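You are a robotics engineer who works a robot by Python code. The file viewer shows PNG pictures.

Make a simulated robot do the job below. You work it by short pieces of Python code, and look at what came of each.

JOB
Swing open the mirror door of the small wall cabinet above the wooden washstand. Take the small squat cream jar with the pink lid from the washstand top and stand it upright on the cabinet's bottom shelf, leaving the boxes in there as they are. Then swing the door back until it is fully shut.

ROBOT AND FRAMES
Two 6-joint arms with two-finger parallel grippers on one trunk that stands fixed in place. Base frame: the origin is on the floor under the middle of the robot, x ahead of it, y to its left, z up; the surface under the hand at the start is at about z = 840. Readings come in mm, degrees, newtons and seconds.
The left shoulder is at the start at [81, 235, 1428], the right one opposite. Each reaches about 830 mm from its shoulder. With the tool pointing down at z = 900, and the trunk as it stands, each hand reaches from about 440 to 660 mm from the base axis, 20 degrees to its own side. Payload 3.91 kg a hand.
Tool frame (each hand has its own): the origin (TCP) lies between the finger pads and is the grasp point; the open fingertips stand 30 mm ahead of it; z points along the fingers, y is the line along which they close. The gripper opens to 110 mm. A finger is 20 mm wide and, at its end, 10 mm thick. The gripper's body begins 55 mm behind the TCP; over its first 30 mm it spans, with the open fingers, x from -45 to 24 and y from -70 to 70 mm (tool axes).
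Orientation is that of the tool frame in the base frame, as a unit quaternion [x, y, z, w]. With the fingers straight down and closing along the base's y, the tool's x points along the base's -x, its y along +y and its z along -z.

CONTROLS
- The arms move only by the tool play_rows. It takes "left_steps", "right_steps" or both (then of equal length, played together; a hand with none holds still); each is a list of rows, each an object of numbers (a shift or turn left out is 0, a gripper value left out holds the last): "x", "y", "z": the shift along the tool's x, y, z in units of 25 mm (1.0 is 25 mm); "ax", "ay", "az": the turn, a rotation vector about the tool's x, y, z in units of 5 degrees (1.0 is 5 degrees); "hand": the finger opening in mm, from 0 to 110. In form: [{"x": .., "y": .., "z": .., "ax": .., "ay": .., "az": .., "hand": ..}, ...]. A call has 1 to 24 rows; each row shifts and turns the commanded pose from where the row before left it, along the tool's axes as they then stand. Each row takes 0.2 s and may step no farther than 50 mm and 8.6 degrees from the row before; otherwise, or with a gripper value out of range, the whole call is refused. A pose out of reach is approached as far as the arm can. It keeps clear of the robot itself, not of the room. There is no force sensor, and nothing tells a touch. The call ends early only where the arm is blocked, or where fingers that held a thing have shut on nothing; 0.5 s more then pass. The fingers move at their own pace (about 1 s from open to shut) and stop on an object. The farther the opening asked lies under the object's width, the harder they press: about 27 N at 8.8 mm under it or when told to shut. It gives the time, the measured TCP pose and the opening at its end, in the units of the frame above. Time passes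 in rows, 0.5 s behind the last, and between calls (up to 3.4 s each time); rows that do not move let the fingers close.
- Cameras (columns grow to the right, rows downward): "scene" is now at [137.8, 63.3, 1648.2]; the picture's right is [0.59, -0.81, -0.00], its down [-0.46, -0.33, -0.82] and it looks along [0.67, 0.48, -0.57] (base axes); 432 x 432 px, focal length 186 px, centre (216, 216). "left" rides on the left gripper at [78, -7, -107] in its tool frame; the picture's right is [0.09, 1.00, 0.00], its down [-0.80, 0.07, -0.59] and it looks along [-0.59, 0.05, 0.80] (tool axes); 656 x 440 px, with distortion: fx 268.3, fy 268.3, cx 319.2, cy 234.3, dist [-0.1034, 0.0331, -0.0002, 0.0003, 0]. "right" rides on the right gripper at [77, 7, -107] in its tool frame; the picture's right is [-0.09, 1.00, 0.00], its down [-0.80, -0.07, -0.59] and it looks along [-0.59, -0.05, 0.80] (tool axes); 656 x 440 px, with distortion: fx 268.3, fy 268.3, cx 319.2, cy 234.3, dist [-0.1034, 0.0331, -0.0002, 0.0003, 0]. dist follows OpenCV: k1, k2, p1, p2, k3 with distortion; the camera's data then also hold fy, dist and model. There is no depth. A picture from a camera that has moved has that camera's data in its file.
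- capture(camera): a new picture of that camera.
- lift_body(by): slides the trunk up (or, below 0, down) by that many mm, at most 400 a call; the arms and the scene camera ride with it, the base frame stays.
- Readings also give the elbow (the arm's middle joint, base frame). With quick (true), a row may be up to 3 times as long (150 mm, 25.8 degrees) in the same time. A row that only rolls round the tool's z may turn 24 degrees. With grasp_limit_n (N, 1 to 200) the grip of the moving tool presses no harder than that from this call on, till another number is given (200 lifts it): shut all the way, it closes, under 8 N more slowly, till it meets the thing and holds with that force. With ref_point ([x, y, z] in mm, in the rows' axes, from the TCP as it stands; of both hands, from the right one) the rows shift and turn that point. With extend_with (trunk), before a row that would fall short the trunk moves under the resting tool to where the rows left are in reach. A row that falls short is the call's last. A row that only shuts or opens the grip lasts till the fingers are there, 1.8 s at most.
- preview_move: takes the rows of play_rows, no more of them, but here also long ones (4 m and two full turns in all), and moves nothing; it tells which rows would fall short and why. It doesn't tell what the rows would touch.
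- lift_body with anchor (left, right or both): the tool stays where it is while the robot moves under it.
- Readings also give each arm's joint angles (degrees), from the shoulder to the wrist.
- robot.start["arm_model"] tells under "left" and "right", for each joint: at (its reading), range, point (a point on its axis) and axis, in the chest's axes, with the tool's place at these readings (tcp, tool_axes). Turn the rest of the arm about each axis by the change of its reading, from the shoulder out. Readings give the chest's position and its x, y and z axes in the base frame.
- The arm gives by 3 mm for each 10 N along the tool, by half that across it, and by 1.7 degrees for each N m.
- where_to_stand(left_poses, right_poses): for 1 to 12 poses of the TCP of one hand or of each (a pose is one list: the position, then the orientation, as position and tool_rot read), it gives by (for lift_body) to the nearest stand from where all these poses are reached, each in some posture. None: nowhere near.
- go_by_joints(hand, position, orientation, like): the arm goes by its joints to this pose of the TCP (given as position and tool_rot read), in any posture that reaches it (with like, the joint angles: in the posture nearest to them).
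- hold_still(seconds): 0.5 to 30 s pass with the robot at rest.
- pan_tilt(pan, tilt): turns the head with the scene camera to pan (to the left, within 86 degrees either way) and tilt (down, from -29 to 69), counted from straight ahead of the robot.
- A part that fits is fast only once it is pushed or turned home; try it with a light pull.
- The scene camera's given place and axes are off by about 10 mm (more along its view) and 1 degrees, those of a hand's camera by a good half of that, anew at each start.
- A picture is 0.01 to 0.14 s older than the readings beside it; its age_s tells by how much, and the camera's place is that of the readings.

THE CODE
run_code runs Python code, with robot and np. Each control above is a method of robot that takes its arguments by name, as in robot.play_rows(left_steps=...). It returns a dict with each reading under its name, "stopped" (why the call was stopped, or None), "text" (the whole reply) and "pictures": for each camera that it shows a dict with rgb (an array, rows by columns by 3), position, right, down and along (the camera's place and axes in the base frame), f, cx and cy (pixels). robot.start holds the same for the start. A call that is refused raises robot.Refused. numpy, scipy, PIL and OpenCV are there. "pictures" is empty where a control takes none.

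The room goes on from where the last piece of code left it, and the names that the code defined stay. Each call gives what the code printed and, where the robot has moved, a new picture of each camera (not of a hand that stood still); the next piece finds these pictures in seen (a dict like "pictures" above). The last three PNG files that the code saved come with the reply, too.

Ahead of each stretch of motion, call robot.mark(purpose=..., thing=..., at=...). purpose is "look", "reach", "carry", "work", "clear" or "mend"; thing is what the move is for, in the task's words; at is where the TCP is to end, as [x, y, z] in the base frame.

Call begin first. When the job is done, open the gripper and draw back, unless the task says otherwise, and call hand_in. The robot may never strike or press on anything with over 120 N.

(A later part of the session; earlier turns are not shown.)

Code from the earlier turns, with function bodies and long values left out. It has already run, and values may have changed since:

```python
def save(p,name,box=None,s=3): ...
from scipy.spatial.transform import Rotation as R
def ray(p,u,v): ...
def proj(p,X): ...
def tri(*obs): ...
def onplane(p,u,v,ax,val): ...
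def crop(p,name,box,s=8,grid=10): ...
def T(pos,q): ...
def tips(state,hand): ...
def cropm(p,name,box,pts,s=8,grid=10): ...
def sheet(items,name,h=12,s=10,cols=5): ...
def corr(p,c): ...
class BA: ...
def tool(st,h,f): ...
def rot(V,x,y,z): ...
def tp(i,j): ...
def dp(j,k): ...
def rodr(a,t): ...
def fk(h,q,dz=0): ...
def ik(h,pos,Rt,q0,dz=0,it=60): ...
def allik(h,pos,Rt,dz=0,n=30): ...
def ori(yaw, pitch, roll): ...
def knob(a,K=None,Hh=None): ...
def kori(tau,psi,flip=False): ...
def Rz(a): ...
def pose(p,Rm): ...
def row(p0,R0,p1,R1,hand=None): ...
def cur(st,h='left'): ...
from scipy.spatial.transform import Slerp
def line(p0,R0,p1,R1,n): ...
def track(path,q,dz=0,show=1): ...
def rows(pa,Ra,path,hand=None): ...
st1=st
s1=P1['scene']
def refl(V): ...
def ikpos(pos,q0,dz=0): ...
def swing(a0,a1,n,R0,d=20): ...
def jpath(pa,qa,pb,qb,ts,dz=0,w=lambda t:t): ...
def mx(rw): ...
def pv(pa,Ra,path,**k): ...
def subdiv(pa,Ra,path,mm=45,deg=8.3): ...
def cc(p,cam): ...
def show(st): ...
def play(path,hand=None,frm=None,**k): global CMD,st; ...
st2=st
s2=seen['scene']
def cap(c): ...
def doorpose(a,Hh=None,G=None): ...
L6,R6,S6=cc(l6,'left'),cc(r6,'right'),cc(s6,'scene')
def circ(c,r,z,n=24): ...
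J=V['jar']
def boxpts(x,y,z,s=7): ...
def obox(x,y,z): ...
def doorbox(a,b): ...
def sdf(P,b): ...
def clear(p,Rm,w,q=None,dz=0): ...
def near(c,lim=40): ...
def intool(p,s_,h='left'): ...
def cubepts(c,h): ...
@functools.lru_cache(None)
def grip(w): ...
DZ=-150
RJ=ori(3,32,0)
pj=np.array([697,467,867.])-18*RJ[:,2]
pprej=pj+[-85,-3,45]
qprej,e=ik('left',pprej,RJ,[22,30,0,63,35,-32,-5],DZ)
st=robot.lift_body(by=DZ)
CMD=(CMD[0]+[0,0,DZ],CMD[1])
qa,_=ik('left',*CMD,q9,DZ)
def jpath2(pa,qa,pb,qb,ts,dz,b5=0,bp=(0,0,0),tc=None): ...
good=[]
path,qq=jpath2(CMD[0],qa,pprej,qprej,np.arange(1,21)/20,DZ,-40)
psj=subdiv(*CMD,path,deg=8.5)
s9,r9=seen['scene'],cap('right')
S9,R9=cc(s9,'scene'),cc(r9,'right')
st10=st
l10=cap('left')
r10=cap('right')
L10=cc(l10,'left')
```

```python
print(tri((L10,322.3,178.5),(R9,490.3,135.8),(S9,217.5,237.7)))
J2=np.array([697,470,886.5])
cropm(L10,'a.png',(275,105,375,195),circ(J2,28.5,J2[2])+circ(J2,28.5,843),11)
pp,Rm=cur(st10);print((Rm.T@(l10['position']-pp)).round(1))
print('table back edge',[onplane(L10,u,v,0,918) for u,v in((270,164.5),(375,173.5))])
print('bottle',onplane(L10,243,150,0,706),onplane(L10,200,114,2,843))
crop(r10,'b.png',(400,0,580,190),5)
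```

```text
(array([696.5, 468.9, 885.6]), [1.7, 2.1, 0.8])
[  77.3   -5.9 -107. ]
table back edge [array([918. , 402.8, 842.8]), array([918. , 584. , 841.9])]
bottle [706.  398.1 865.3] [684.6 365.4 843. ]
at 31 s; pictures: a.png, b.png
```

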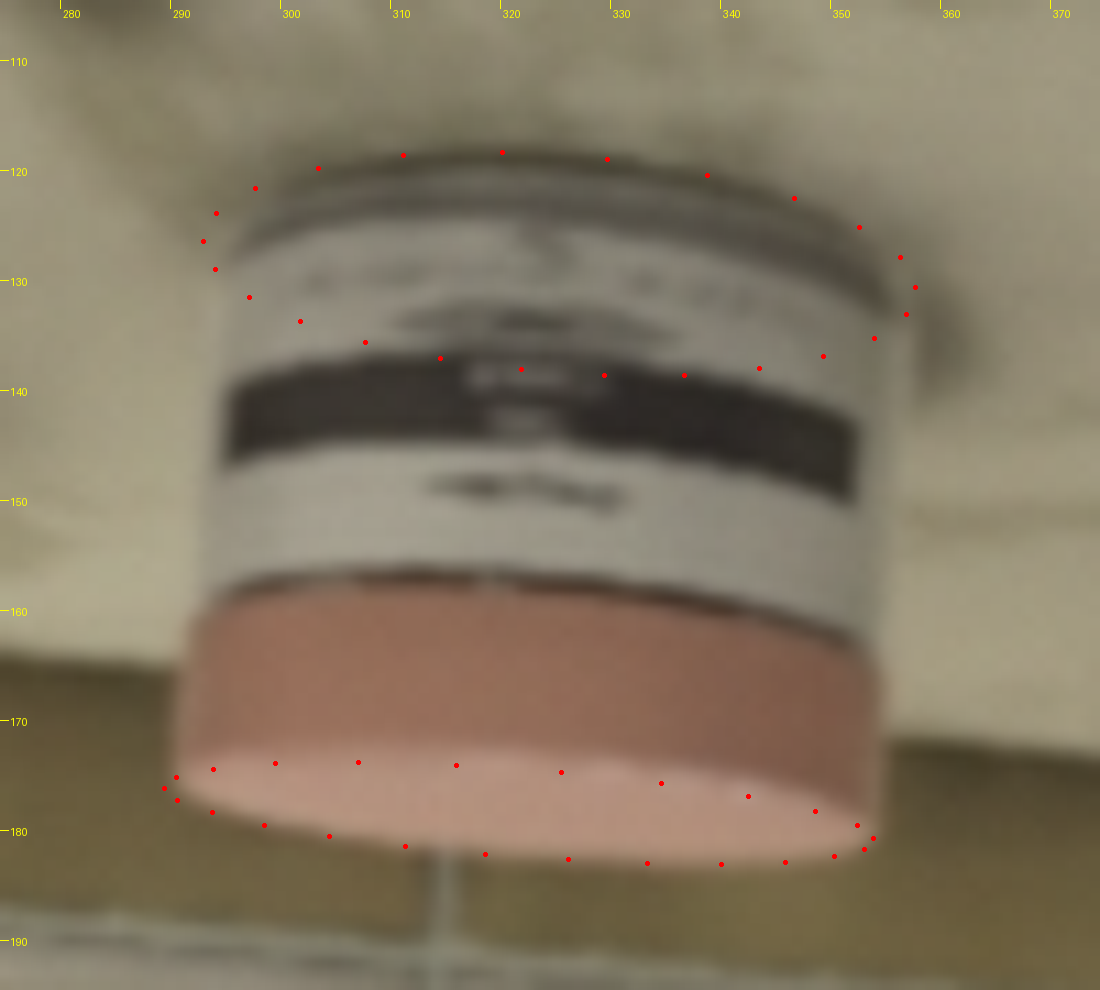

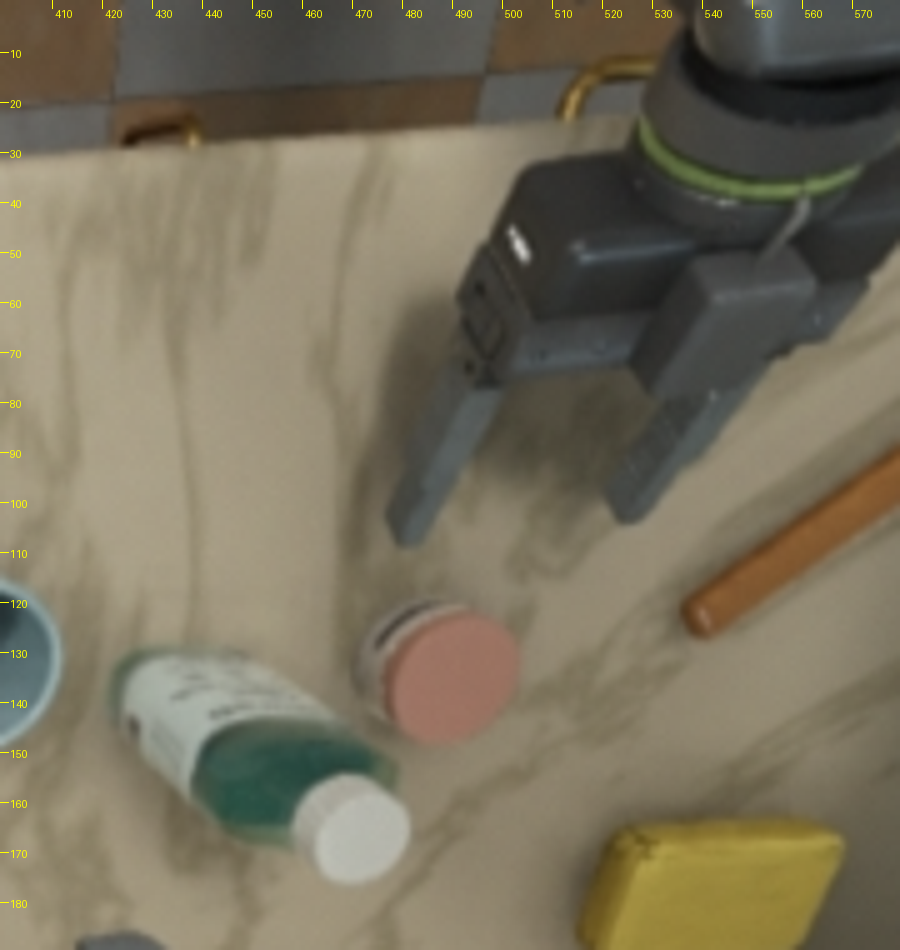

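```python
BIAS=np.array([2.3,-0.8,0.6])
pj=np.array([696.8,470,868.5])-18*RJ[:,2]-BIAS
robot.mark(purpose='reach',thing='cream jar with the pink lid',at=[float(x) for x in pj+BIAS])
pa=CMD[0];path=[(pa+(pj-pa)*t,RJ) for t in(.12,.32,.54,.74,.89,.97,1)]
print(pv(*CMD,path));play(path,hand=80);
st11=st;l11=cap('left');r11=cap('right');L11=cc(l11,'left')
cropm(L11,'a.png',(230,130,420,280),circ(J2,28.5,886)+circ(J2,28.5,842.5),6);crop(r11,'b.png',(420,40,580,190),6)
```

```text
every row is in reach
t 33.3 stopped None L [680.4, 468.9, 876.7] [-0.024, 0.873, 0.011, 0.486] w 79.6 q [21.9, 31.0, 0.0, 62.7, 39.5, -29.6, -11.3] elbow [231.0, 407.7, 1010.1] R [595.3, 97.9, 1359.5] chest [6.4, 4.2, 1278.4]
err [ 1.1 -1.1 -0.7] [-0.23 -0.22  0.02]
at 33 s; pictures: scene, left, a.png, b.png
```

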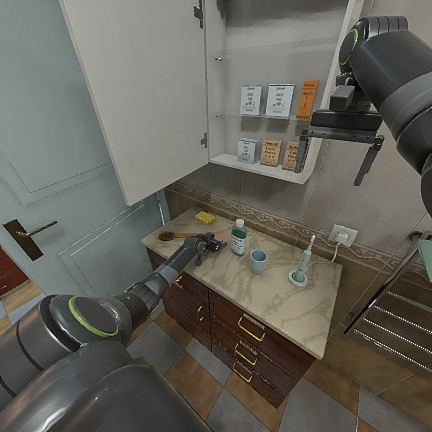

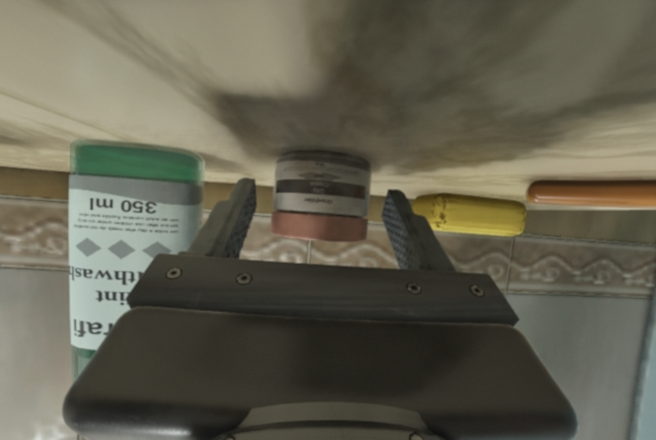

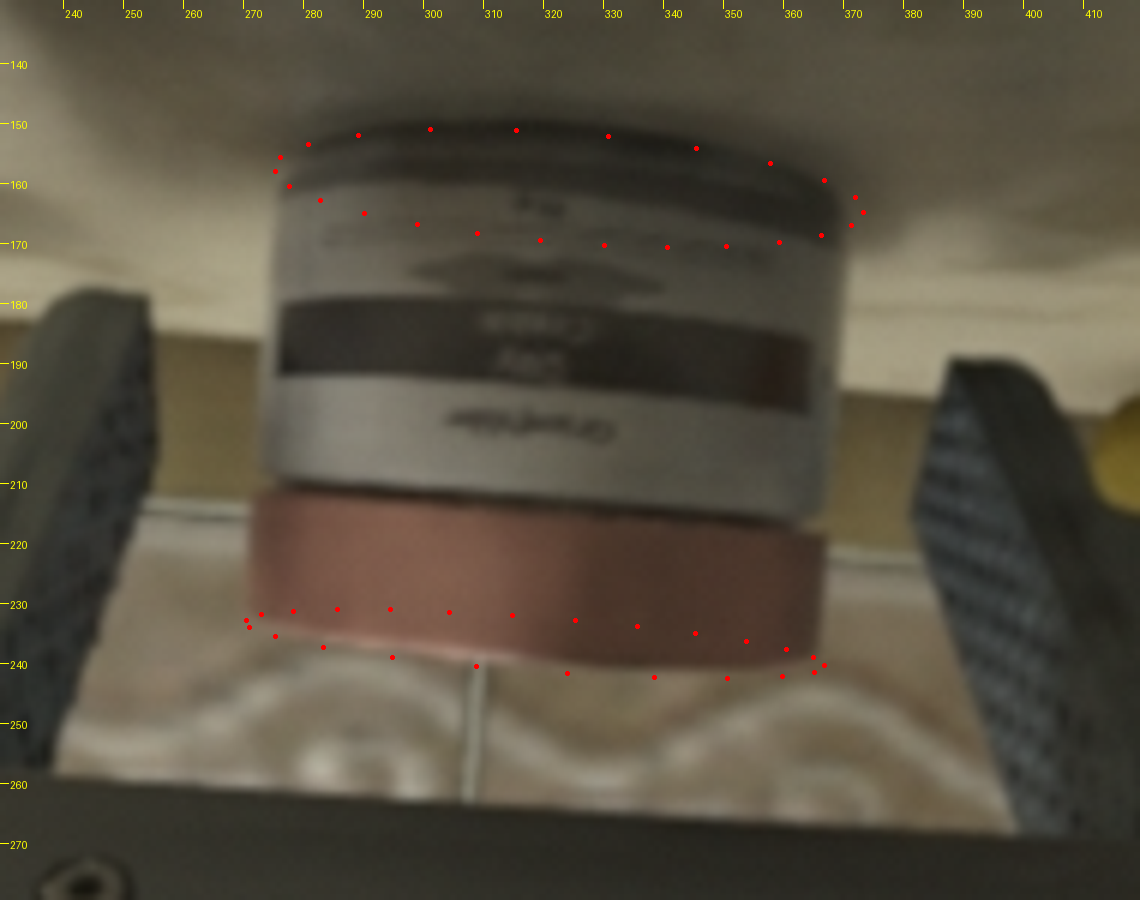

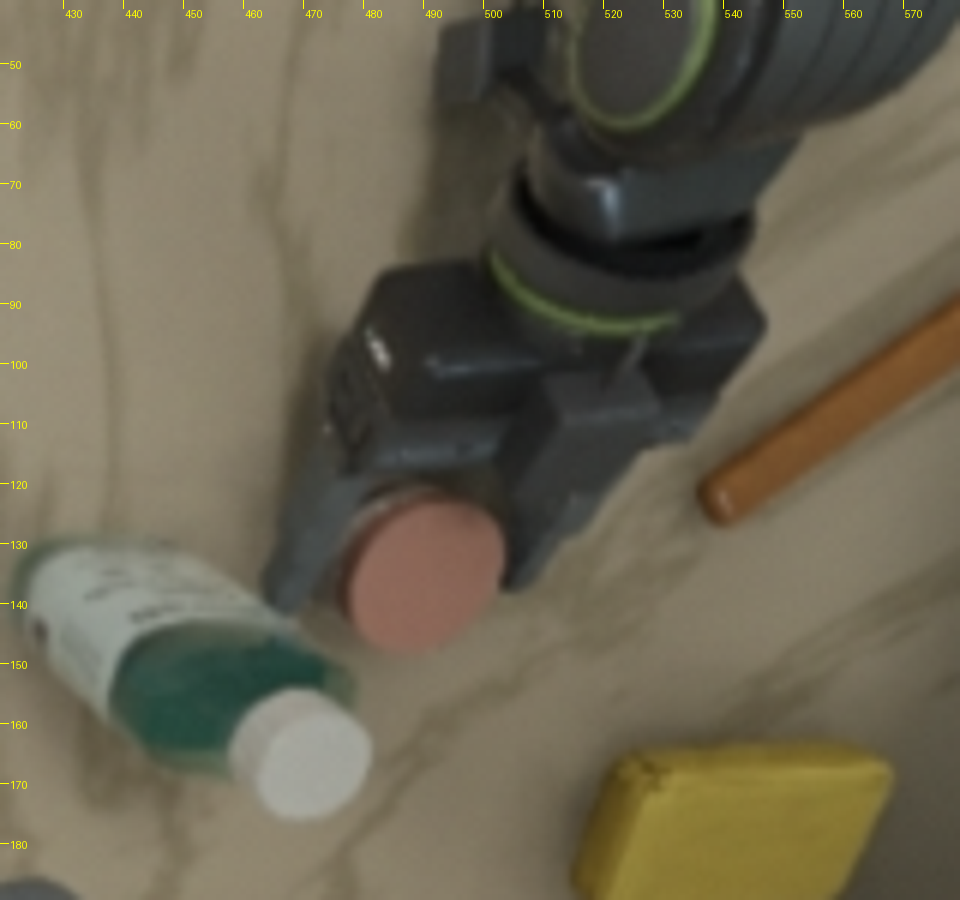

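```python
play([(pj,RJ)],hand=0);st12=st;l12=cap('left')
if 52<st['left_width']<60:
    RP=ori(17,32,0);pplace=np.array([828,518,1235+25.5])-18.5*RP[:,2]
    robot.mark(purpose='carry',thing='cream jar with the pink lid',at=[float(x) for x in pplace])
    play([(pj+d,RJ) for d in([0,0,6],[-3,1,20],[-9,2,38],[-14,3,50])]);
    st13=st;l13=cap('left')
    crop(l12,'a.png',(230,130,420,280),5);crop(l13,'b.png',(230,130,420,280),5)
```

```text
t 34.6 stopped None L [679.9, 468.5, 876.9] [-0.023, 0.874, 0.01, 0.485] w 56.3 q [21.8, 31.1, 0.0, 62.9, 39.3, -29.9, -11.0] elbow [231.0, 407.7, 1010.1] R [595.4, 98.0, 1359.3] chest [6.5, 4.3, 1278.4]
err [ 0.6 -1.5 -0.5] [-0.27 -0.06 -0.14]
t 35.9 stopped None L [667.2, 471.5, 926.7] [-0.023, 0.874, 0.01, 0.485] w 56.3 q [19.1, 35.2, 0.0, 75.0, 35.6, -37.8, -1.7] elbow [214.0, 427.0, 1015.9] R [595.5, 98.0, 1359.3] chest [6.5, 4.5, 1278.4]
err [ 1.9 -1.5 -0.7] [-0.27 -0.06 -0.14]
at 36 s; pictures: scene, left, a.png, b.png
```

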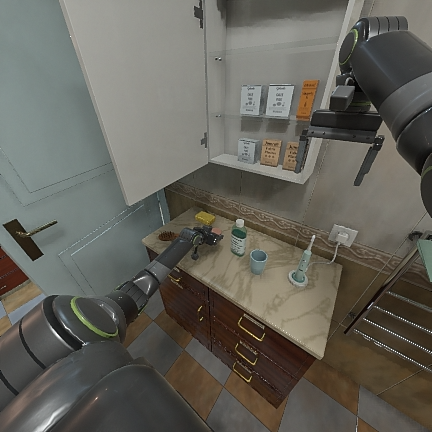

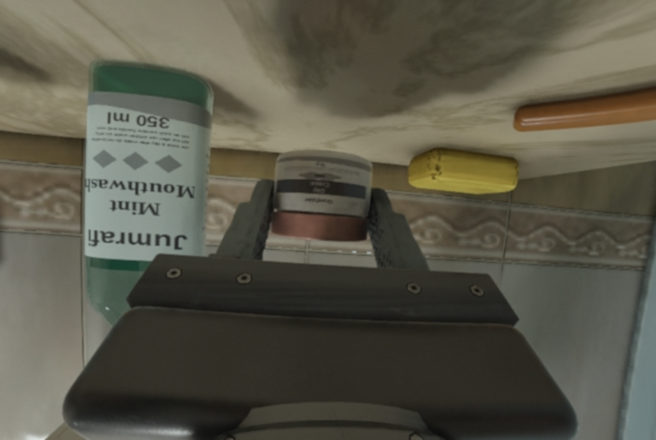

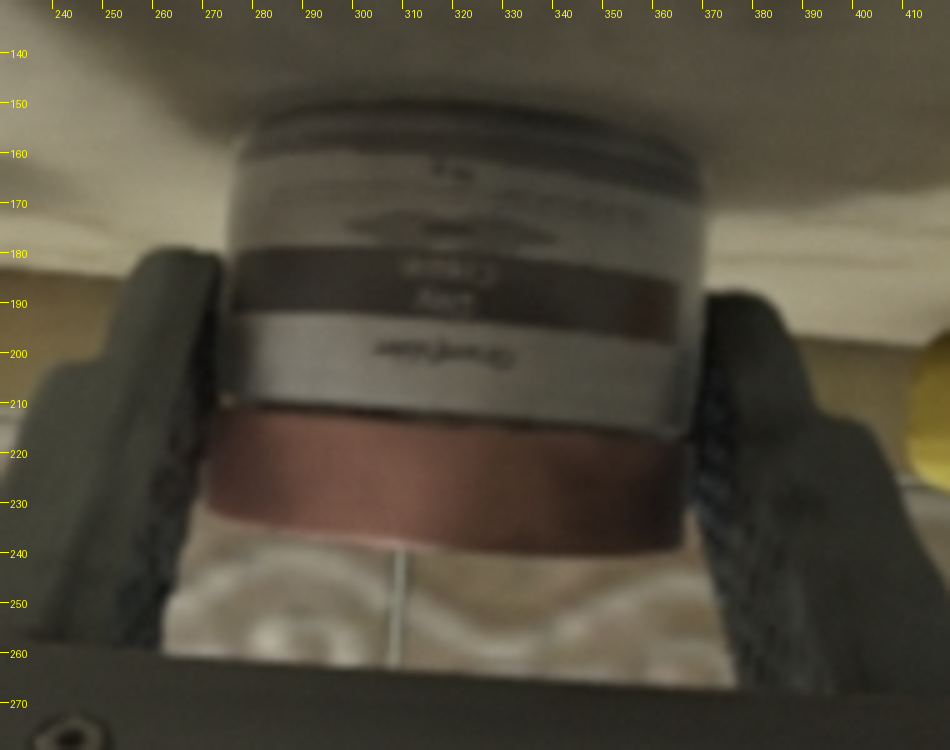

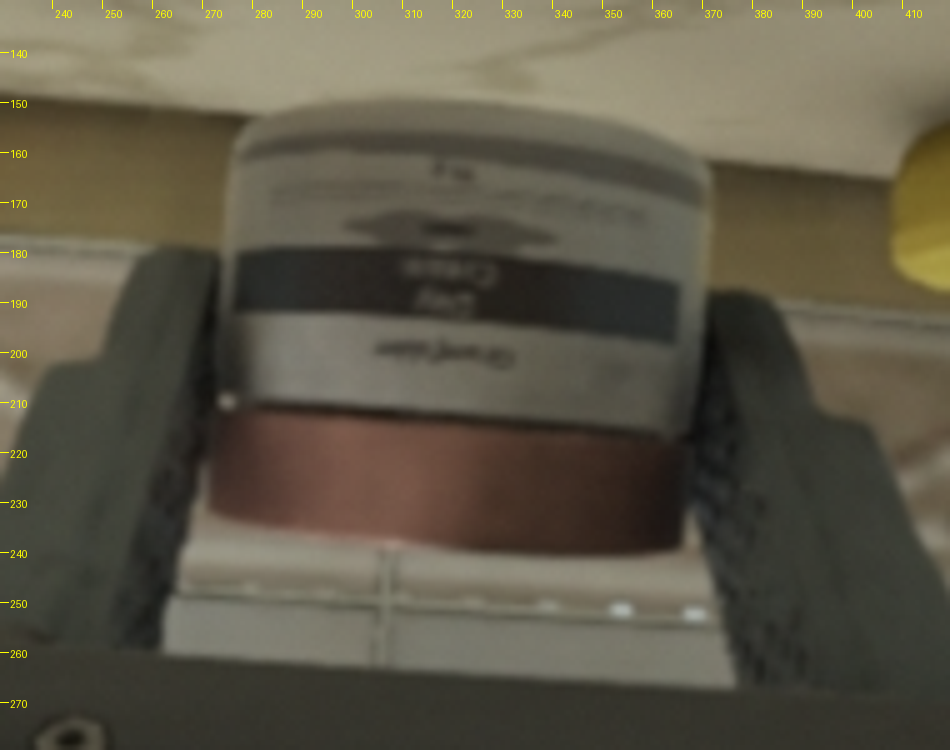

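```python
JB=RJ.T@np.array([16.6,0.9,-34.5])   # jar's foot centre in the tool frame
def jarpose(x,y,z,yaw): Rt=ori(yaw,32,0);return (np.array([x,y,z])-Rt@JB,Rt)
pa=CMD[0]+[0,0,150];q=np.array(st['left_joint angles'])
BIAS=np.array([1.5,-1.2,-0.3])
pin=jarpose(735,489.5,1252,17);pin=(pin[0]-BIAS,pin[1])
pth=line(pa,RJ,*pin,6)+line(*pin,*jarpose(828,518,1240,17),4)
for p,Rm in [(pa,RJ)]+pth:
    q,e=ik('left',p,Rm,q);print(p.round(),q.round(),round(e),fk('left',q)[2][3].round(),near(clear(p,Rm,57,q),70))
```

```text
[ 665.  473. 1077.] [ 19.  35.   0.  75.  35. -38.  -1.] 0 [ 216.  434. 1163.] {'door': 36, 'bottle': 45}
[ 674.  475. 1112.] [ 21.  36.   0.  79.  31. -43.   5.] 0 [ 226.  440. 1173.] {'door': 30}
[ 683.  477. 1147.] [ 24.  38.   0.  81.  28. -48.  10.] 0 [ 240.  445. 1184.] {'door': 24, 'knob': 61}
[ 691.  479. 1182.] [ 27.  39.   0.  82.  26. -54.  14.] 0 [ 255.  448. 1197.] {'door': 21, 'knob': 52}
[ 700.  482. 1217.] [ 31.  40.   0.  83.  24. -58.  17.] 0 [ 272.  450. 1211.] {'door': 22, 'knob': 47, 'shelf': 50}
[ 709.  484. 1252.] [ 35.  40.   0.  83.  23. -63.  19.] 0 [ 291.  450. 1228.] {'door': 20, 'knob': 44, 'plate': 42, 'shelf': 40}
[ 718.  486. 1287.] [ 39.  41.   0.  82.  21. -67.  20.] 0 [ 310.  447. 1246.] {'door': 20, 'knob': 45, 'plate': 30, 'shelf': 48, 'wallL': 66}
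[ 741.  493. 1284.] [ 43.  39.   0.  75.  20. -64.  17.] 0 [ 327.  437. 1255.] {'door': 23, 'knob': 50, 'plate': 24, 'shelf': 29, 'wallL': 44, 'box': 58}
[ 765.  499. 1281.] [ 47.  38.   0.  66.  20. -60.  14.] 0 [ 345.  426. 1267.] {'door': 18, 'knob': 58, 'plate': 14, 'shelf': 21, 'wallL': 28, 'box': 35}
[ 788.  506. 1278.] [ 51.  37.   0.  57.  20. -55.  11.] 0 [ 363.  414. 1284.] {'door': 13, 'knob': 65, 'plate': 9, 'shelf': 18, 'wallL': 21, 'glass': 60, 'box': 16}
[ 812.  513. 1274.] [ 57.  36.   0.  45.  20. -49.   7.] 0 [ 383.  401. 1307.] {'door': 9, 'plate': 5, 'shelf': 15, 'wallL': 14, 'back': 46, 'glass': 49, 'box': 10}
at 36 s; pictures: none, as the robot has not moved
```

```python
def ring(P,c,r):
    d=c-P['position'];d/=np.linalg.norm(d);a=np.cross(d,[0,0,1]);a/=np.linalg.norm(a);b=np.cross(d,a)
    return [c+r*(a*np.cos(t)+b*np.sin(t)) for t in np.arange(36)*np.pi/18]+[c]
s13=cap('scene')
for name,p,s_,box in(('a.png',s2,st2,(130,260,290,432)),('b.png',s13,st13,(40,210,230,380)),('c.png',s1,st1,(0,170,200,330))):
    P=cc(p,'scene');w=cur(s_)[0]-190*cur(s_)[1][:,2]
    cropm(P,name,box,ring(P,np.array(s_['left_elbow']),75)+ring(P,w,55),5)
```

```text
at 36 s; pictures: a.png, b.png, c.png
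```

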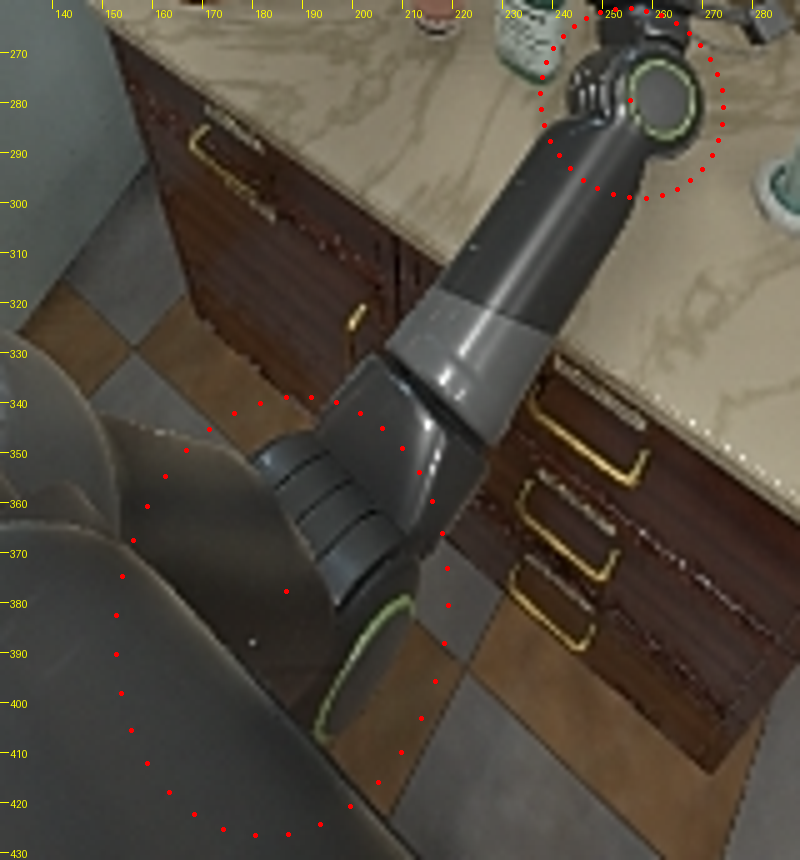

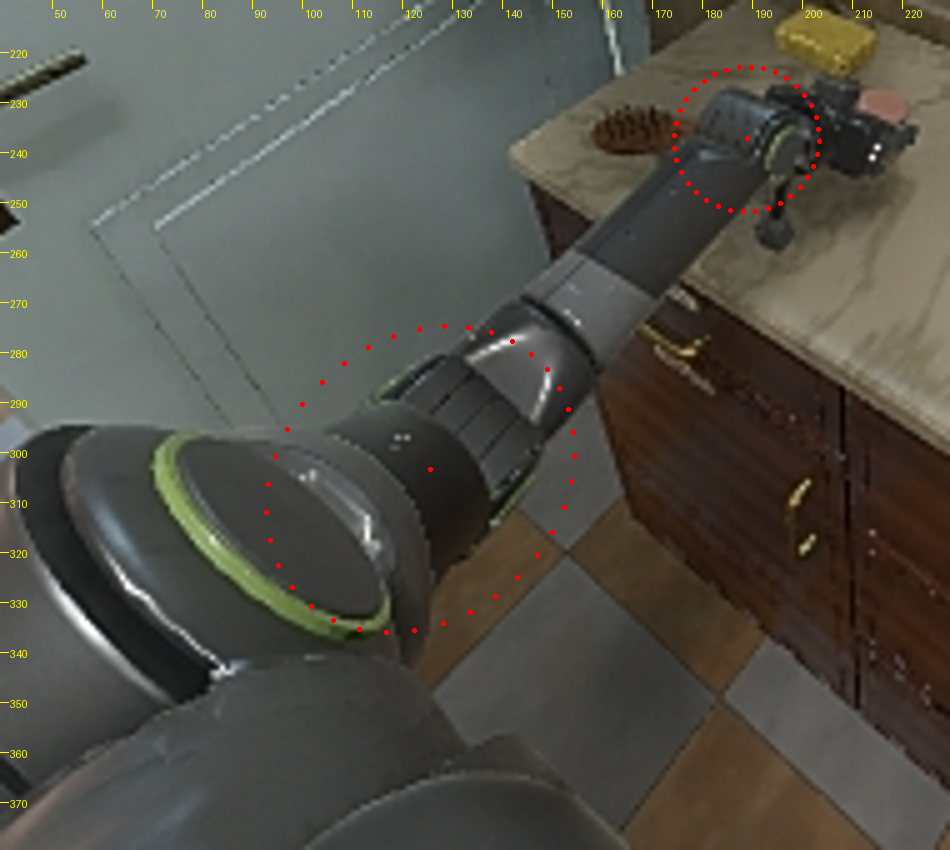

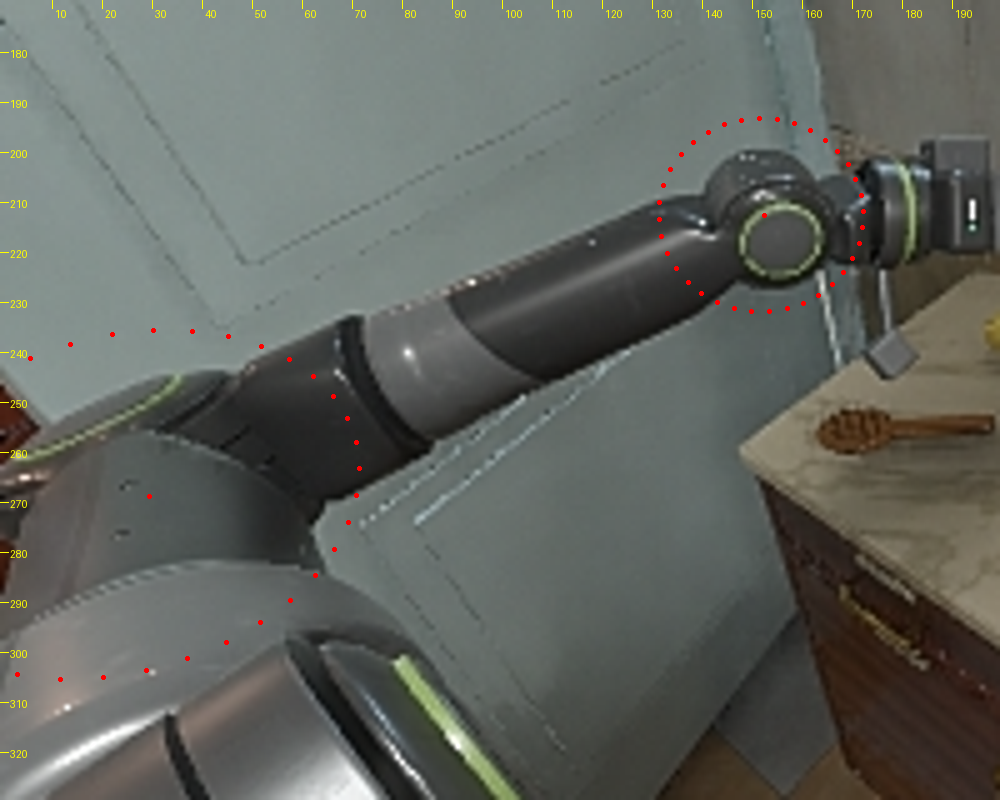

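```python
robot.mark(purpose='carry',thing='cream jar with the pink lid',at=[float(x) for x in jarpose(828,518,1235,17)[0]])
st=robot.lift_body(by=150);show(st);CMD=(CMD[0]+[0,0,150],CMD[1])
pin=jarpose(742,491.7,1250,17);pin=(pin[0]-BIAS,pin[1])
def ease(pa,Ra,pb,Rb,n,bulge=(0,0,0)):
    sl=Slerp([0,1],R.from_matrix([Ra,Rb]));u=np.arange(1,n+1)/n;ts=0.3*u+0.7*(1-np.cos(np.pi*u))/2
    return [(pa+(pb-pa)*t+np.array(bulge)*np.sin(np.pi*t),sl(min(t,1)).as_matrix()) for t in ts]
path=ease(*CMD,*pin,11,(0,-10,0));t=pv(*CMD,path);print(t)
if t.startswith('every') and not st['stopped']: play(path)
st14=st;l14=cap('left');r14=cap('right');s14=cap('scene');L14=cc(l14,'left')
save(l14,'a.png',s=2);crop(r14,'b.png',(440,100,656,330),5)
```

```text
t 38.2 stopped None L [666.3, 471.8, 1077.6] [-0.023, 0.874, 0.01, 0.485] w 56.3 q [19.1, 35.1, 0.0, 75.0, 35.6, -37.8, -1.6] elbow [210.8, 428.3, 1169.5] R [596.4, 100.2, 1509.7] chest [7.2, 4.1, 1428.4]
every row is in reach
t 41.1 stopped None L [724.7, 486.0, 1284.3] [-0.132, 0.865, 0.07, 0.479] w 56.3 q [40.1, 40.7, 0.0, 80.5, 21.1, -66.4, 19.6] elbow [308.1, 441.1, 1249.3] R [596.0, 99.1, 1510.7] chest [7.5, 4.0, 1428.4]
err [ 0.1 -2.  -0.5] [-0.32  0.    0.18]
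at 41 s; pictures: scene, right, left, a.png, b.png
```

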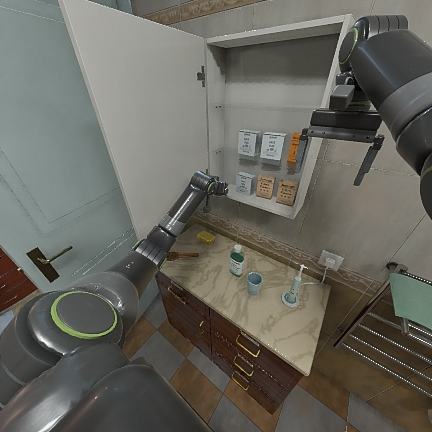

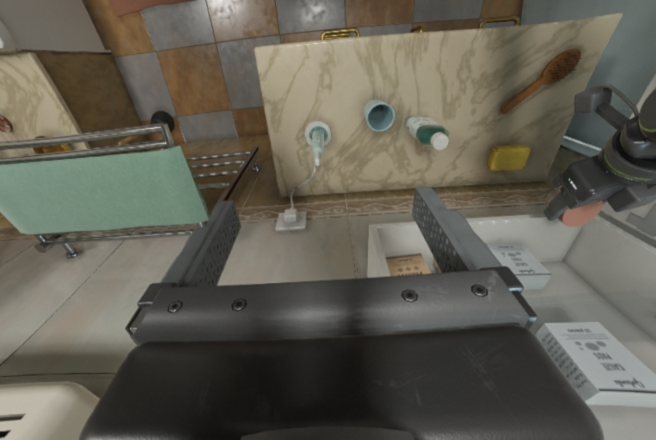

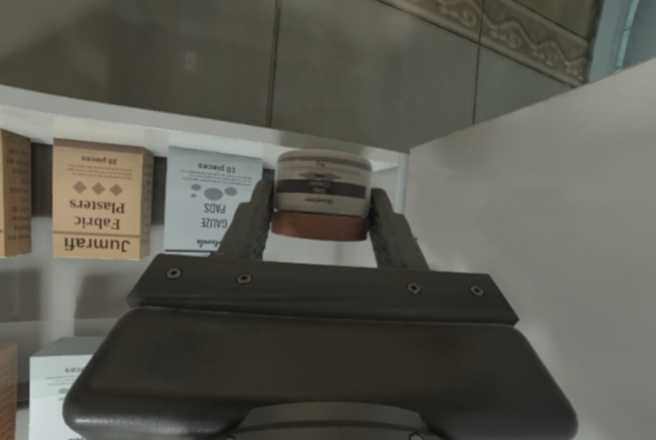

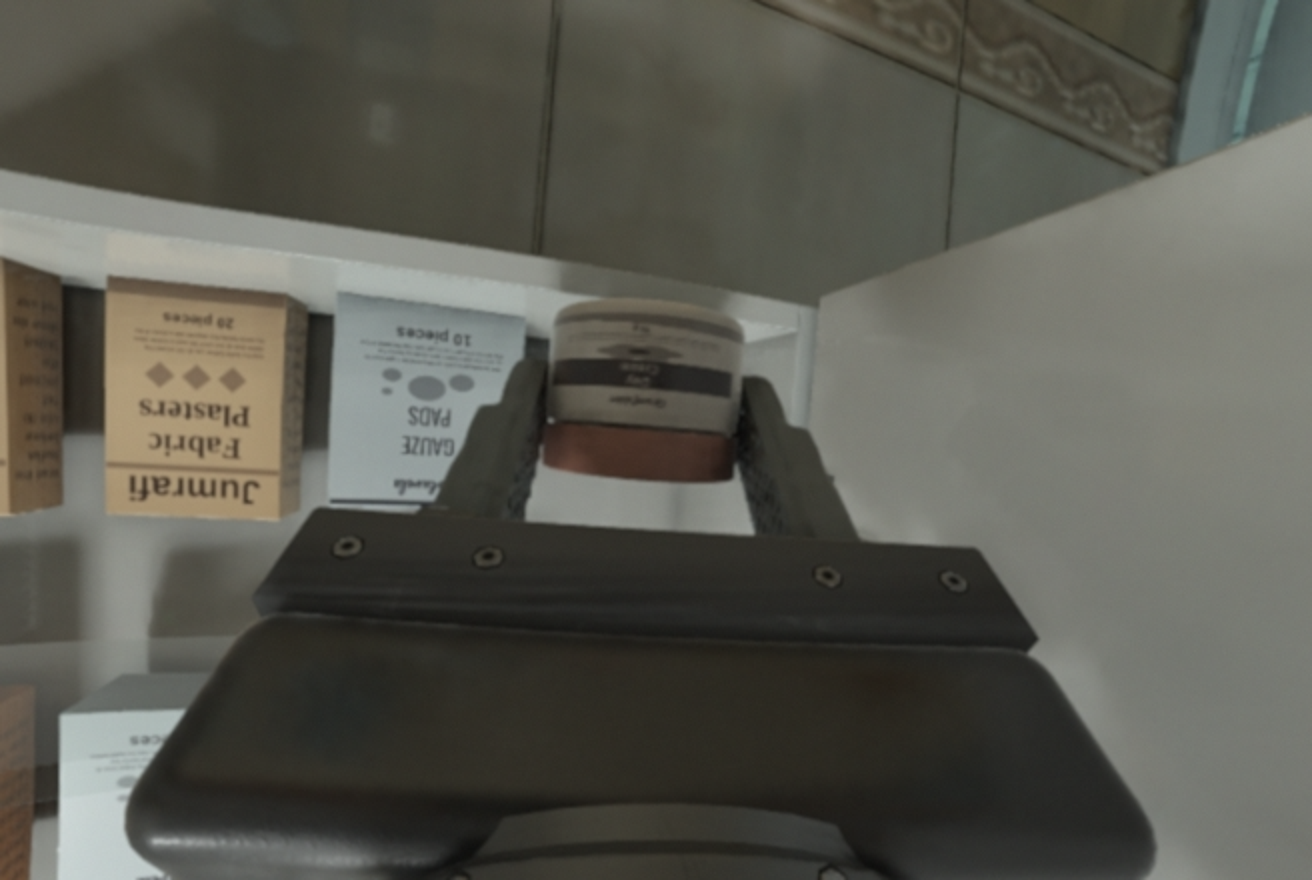

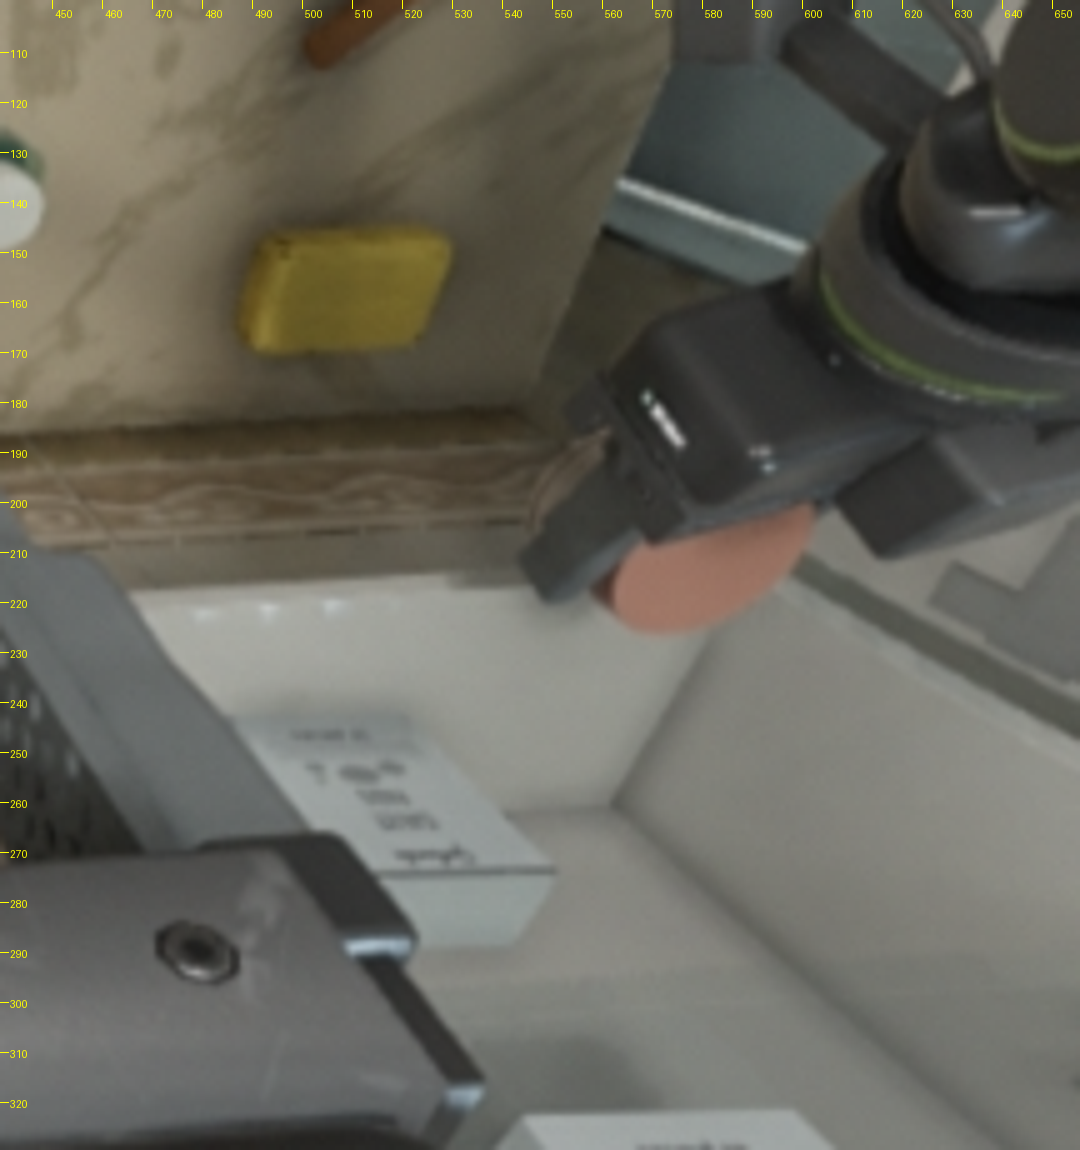

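```python
def enh(p,lo=60,hi=170):
    q=dict(p);q['rgb']=np.clip((p['rgb'].astype(float)-lo)/(hi-lo)*255,0,255).astype(np.uint8);return q
mk=[[787,573,1235],[787,573,1260],[787,588,1222],[899,573,1235],[841,466.5,1235],[841,466.5,1250],[841,388,1235],[787,450,1235],[787,450,1222],[765,569,1222]]
cropm(enh(L14),'a.png',(350,125,440,250),mk,9);cropm(enh(L14),'b.png',(155,105,295,205),mk,9)
pp,Rm=cur(st14);print((Rm.T@(l14['position']-pp)).round(1),pp+Rm@JB)
R14=cc(r14,'right')
print('box corner',tri((L14,262.3,158.3),(R14,521,242.3),(R6,521.5,243),(S6,235.5,191)),'dot',tri((L14,212.8,193.5),(L6,516,118),(R6,512,254.7)))
```

```text
[  75.4   -5.8 -107. ] [ 740.57357592  490.74639868 1249.77289055]
box corner (array([ 843.6,  466.9, 1233.2]), [1.3, 0.7, 0.2, 0.6]) dot (array([ 839. ,  426.6, 1269.9]), [0.3, 1.7, 1.9])
at 41 s; pictures: a.png, b.png
```

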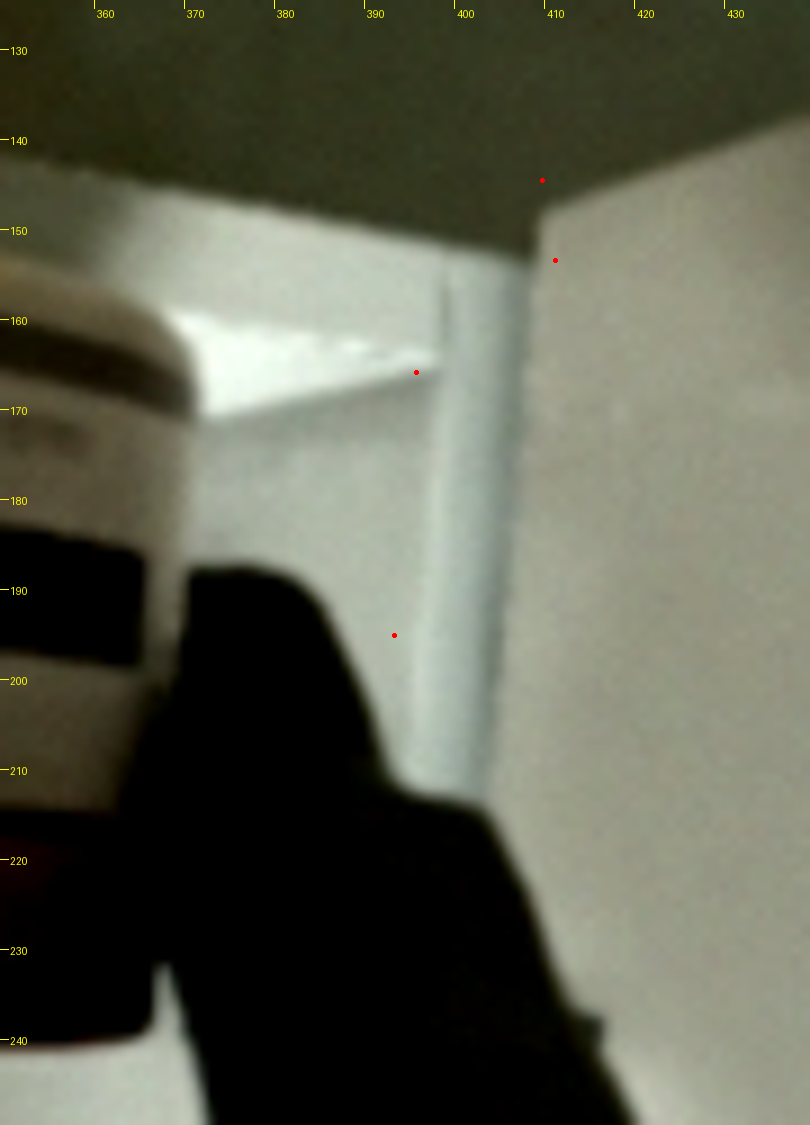

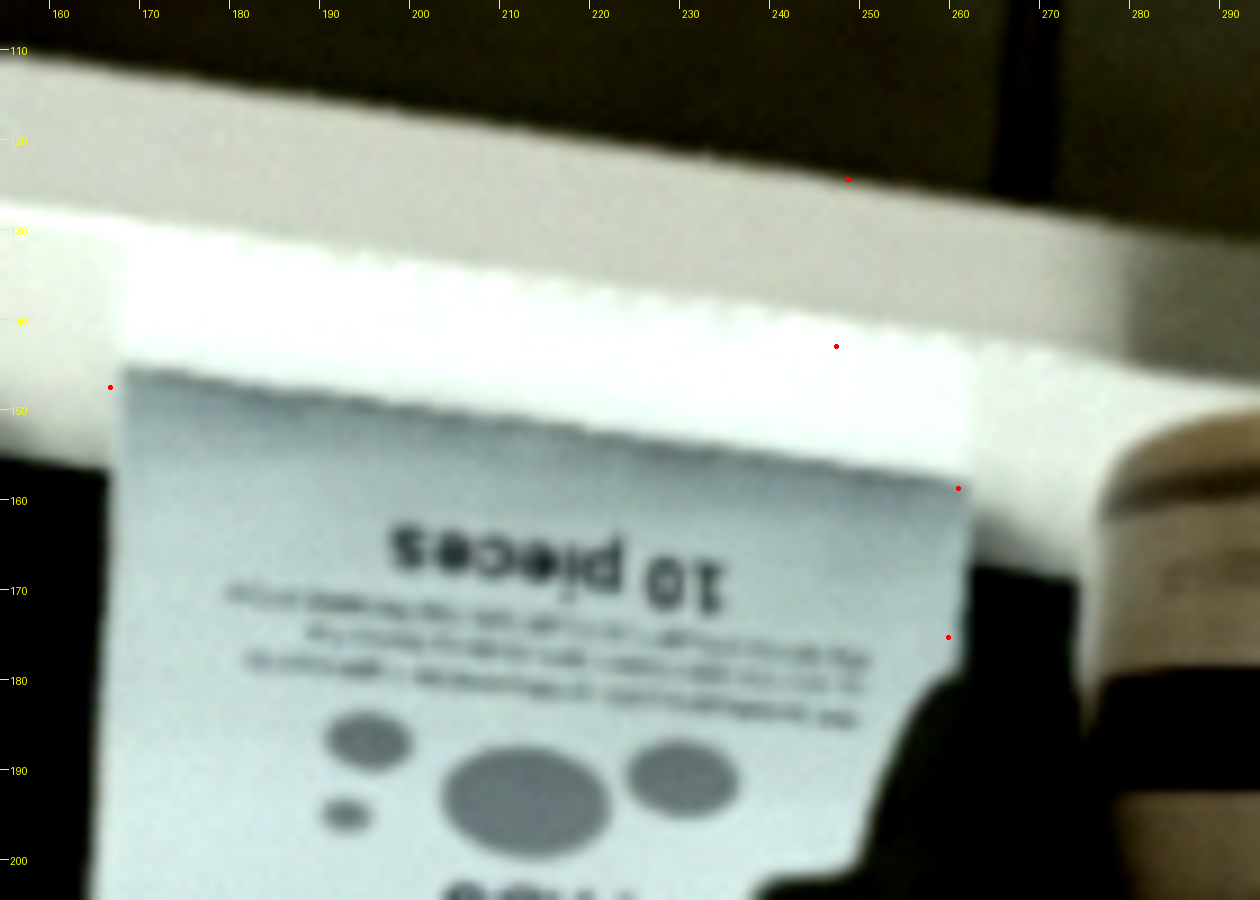

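```python
pa=CMD[0].copy();pb=pa+[89.7,27.4,-12]
path=ease(pa,CMD[1],pb,CMD[1],8,(0,0,2));print(pv(*CMD,path))
play(path)
st15=st;l15=cap('left');r15=cap('right');s15=cap('scene');L15=cc(l15,'left')
pp,Rm=cur(st15);print((Rm.T@(l15['position']-pp)).round(1),pp+Rm@JB)
mk=[[787,575.5,1233.5],[899,575.5,1233.5],[842,467.5,1233.5],[841,389,1233.5],[787,470,1233.5],[787,470,1222]]
cropm(L15,'a.png',(200,110,470,270),mk,5);crop(r15,'b.png',(480,150,656,330),6)
```

```text
every row is in reach
t 43.6 stopped None L [816.3, 514.9, 1273.9] [-0.13, 0.865, 0.07, 0.48] w 56.3 q [56.9, 36.0, 0.0, 45.1, 20.6, -48.9, 6.8] elbow [378.3, 398.0, 1312.0] R [597.6, 99.7, 1510.4] chest [7.3, 4.7, 1427.1]
err [ 2.  -0.5  1.1] [-0.2  -0.08 -0.02]
[  78.5   -6.8 -107.6] [ 832.2407216   519.66436193 1239.40631579]
at 44 s; pictures: scene, left, a.png, b.png
```

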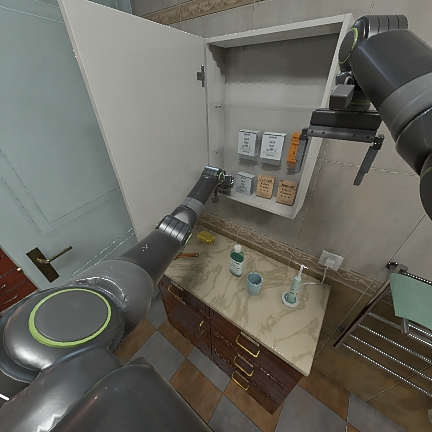

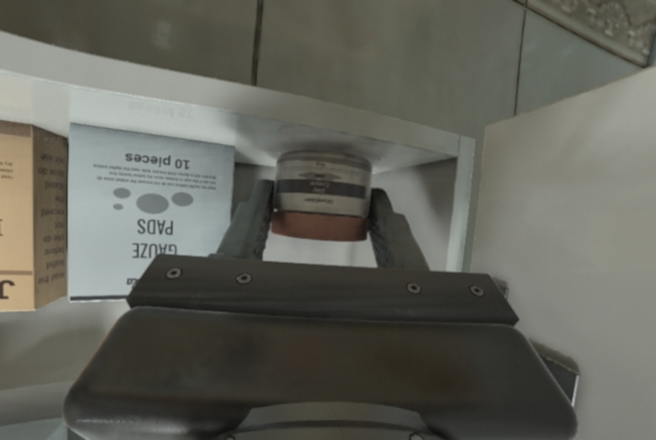

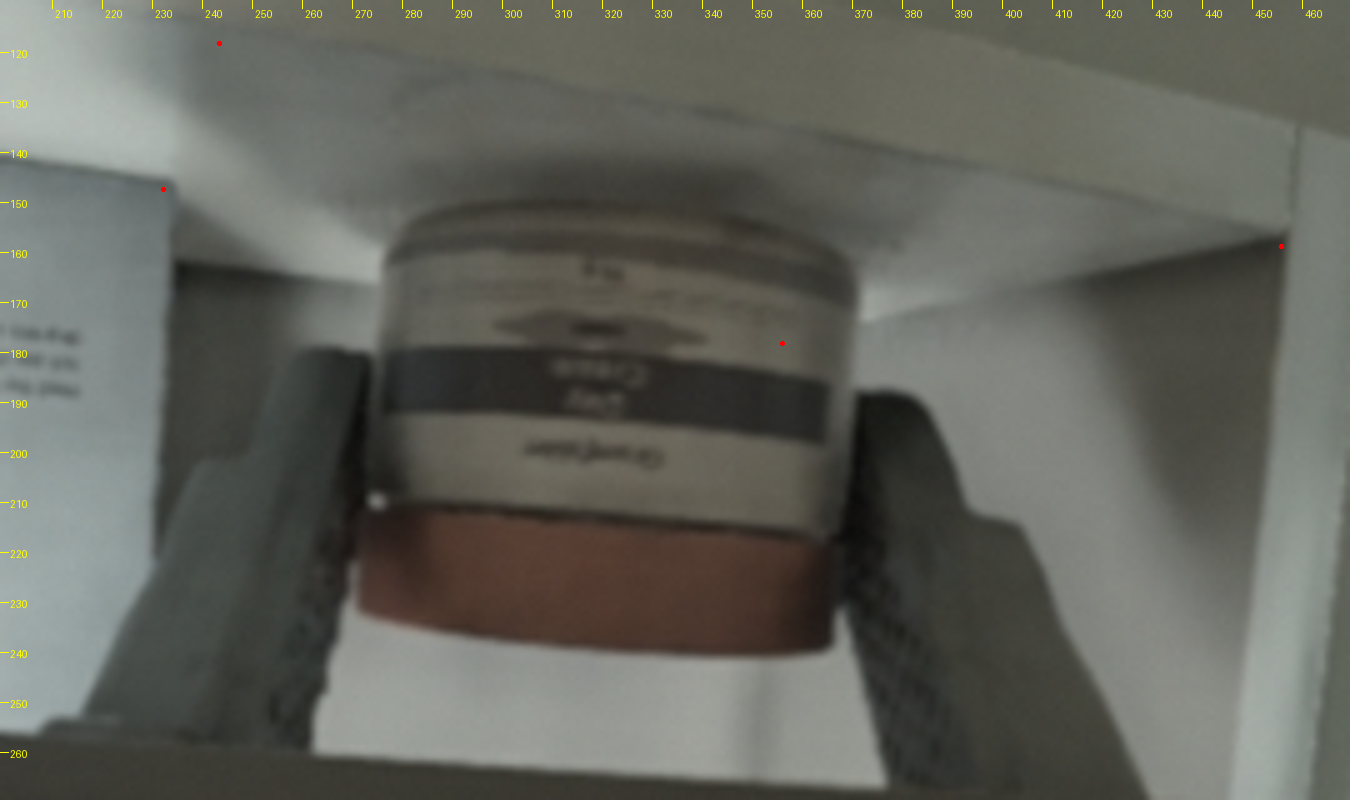

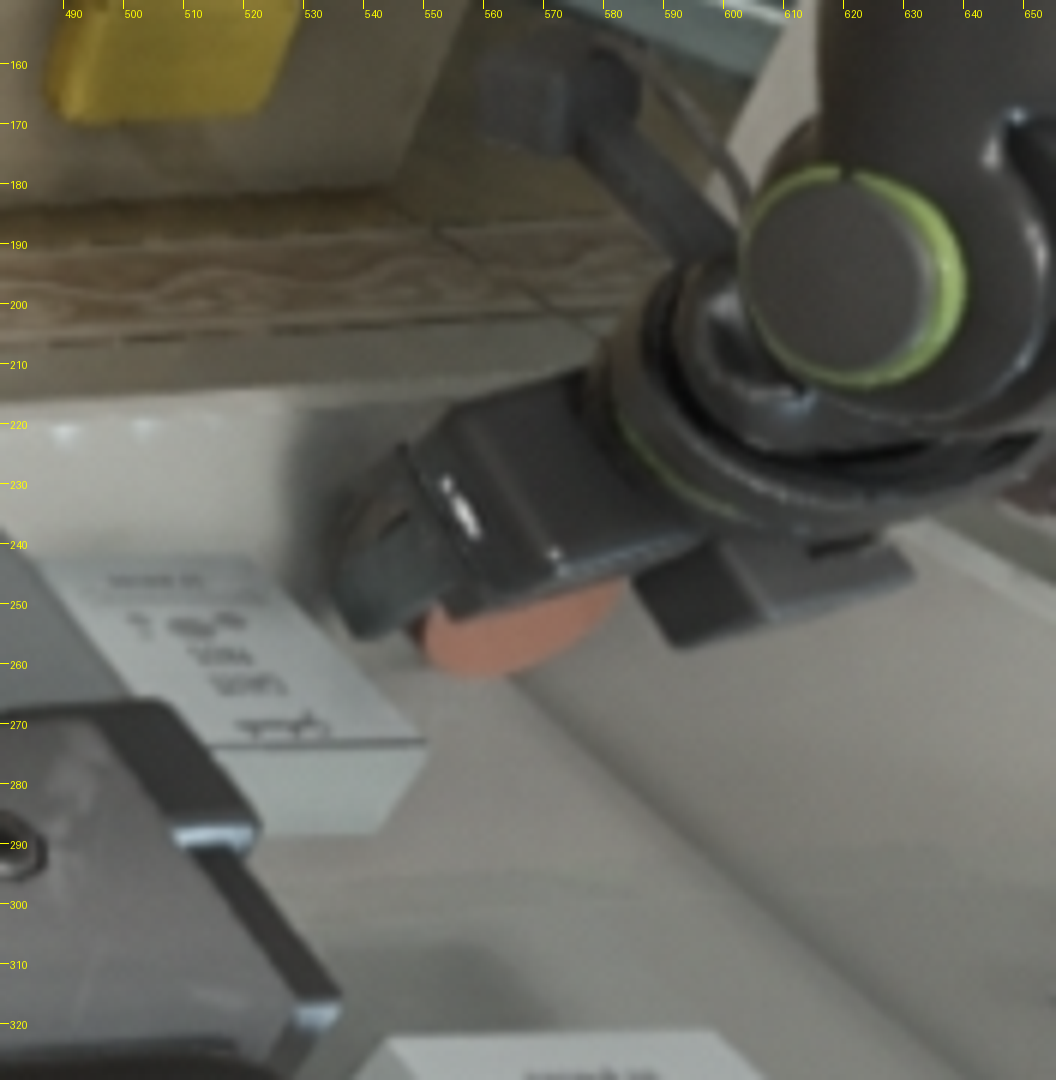

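```python
pa=CMD[0].copy();Rp=CMD[1]
play([(pa+[0,0,-d],Rp) for d in(3,5.5,7.2)])
st16=st;l16=cap('left');L16=cc(l16,'left')
pp,Rm=cur(st16);print((Rm.T@(l16['position']-pp)).round(1),pp+Rm@JB)
cropm(L16,'a.png',(200,110,470,270),mk,5)
```

```text
t 44.5 stopped None L [814.4, 514.1, 1270.7] [-0.13, 0.864, 0.069, 0.482] w 56.3 q [56.7, 35.8, 0.0, 44.5, 20.6, -47.8, 6.7] elbow [377.9, 395.8, 1310.8] R [595.2, 98.7, 1510.2] chest [6.4, 4.7, 1428.4]
err [ 0.1 -1.3  5.1] [-0.26 -0.35 -0.08]
[  78.4   -7.  -106.2] [ 830.5065572   518.81181156 1236.27620522]
at 45 s; pictures: scene, left, a.png
```

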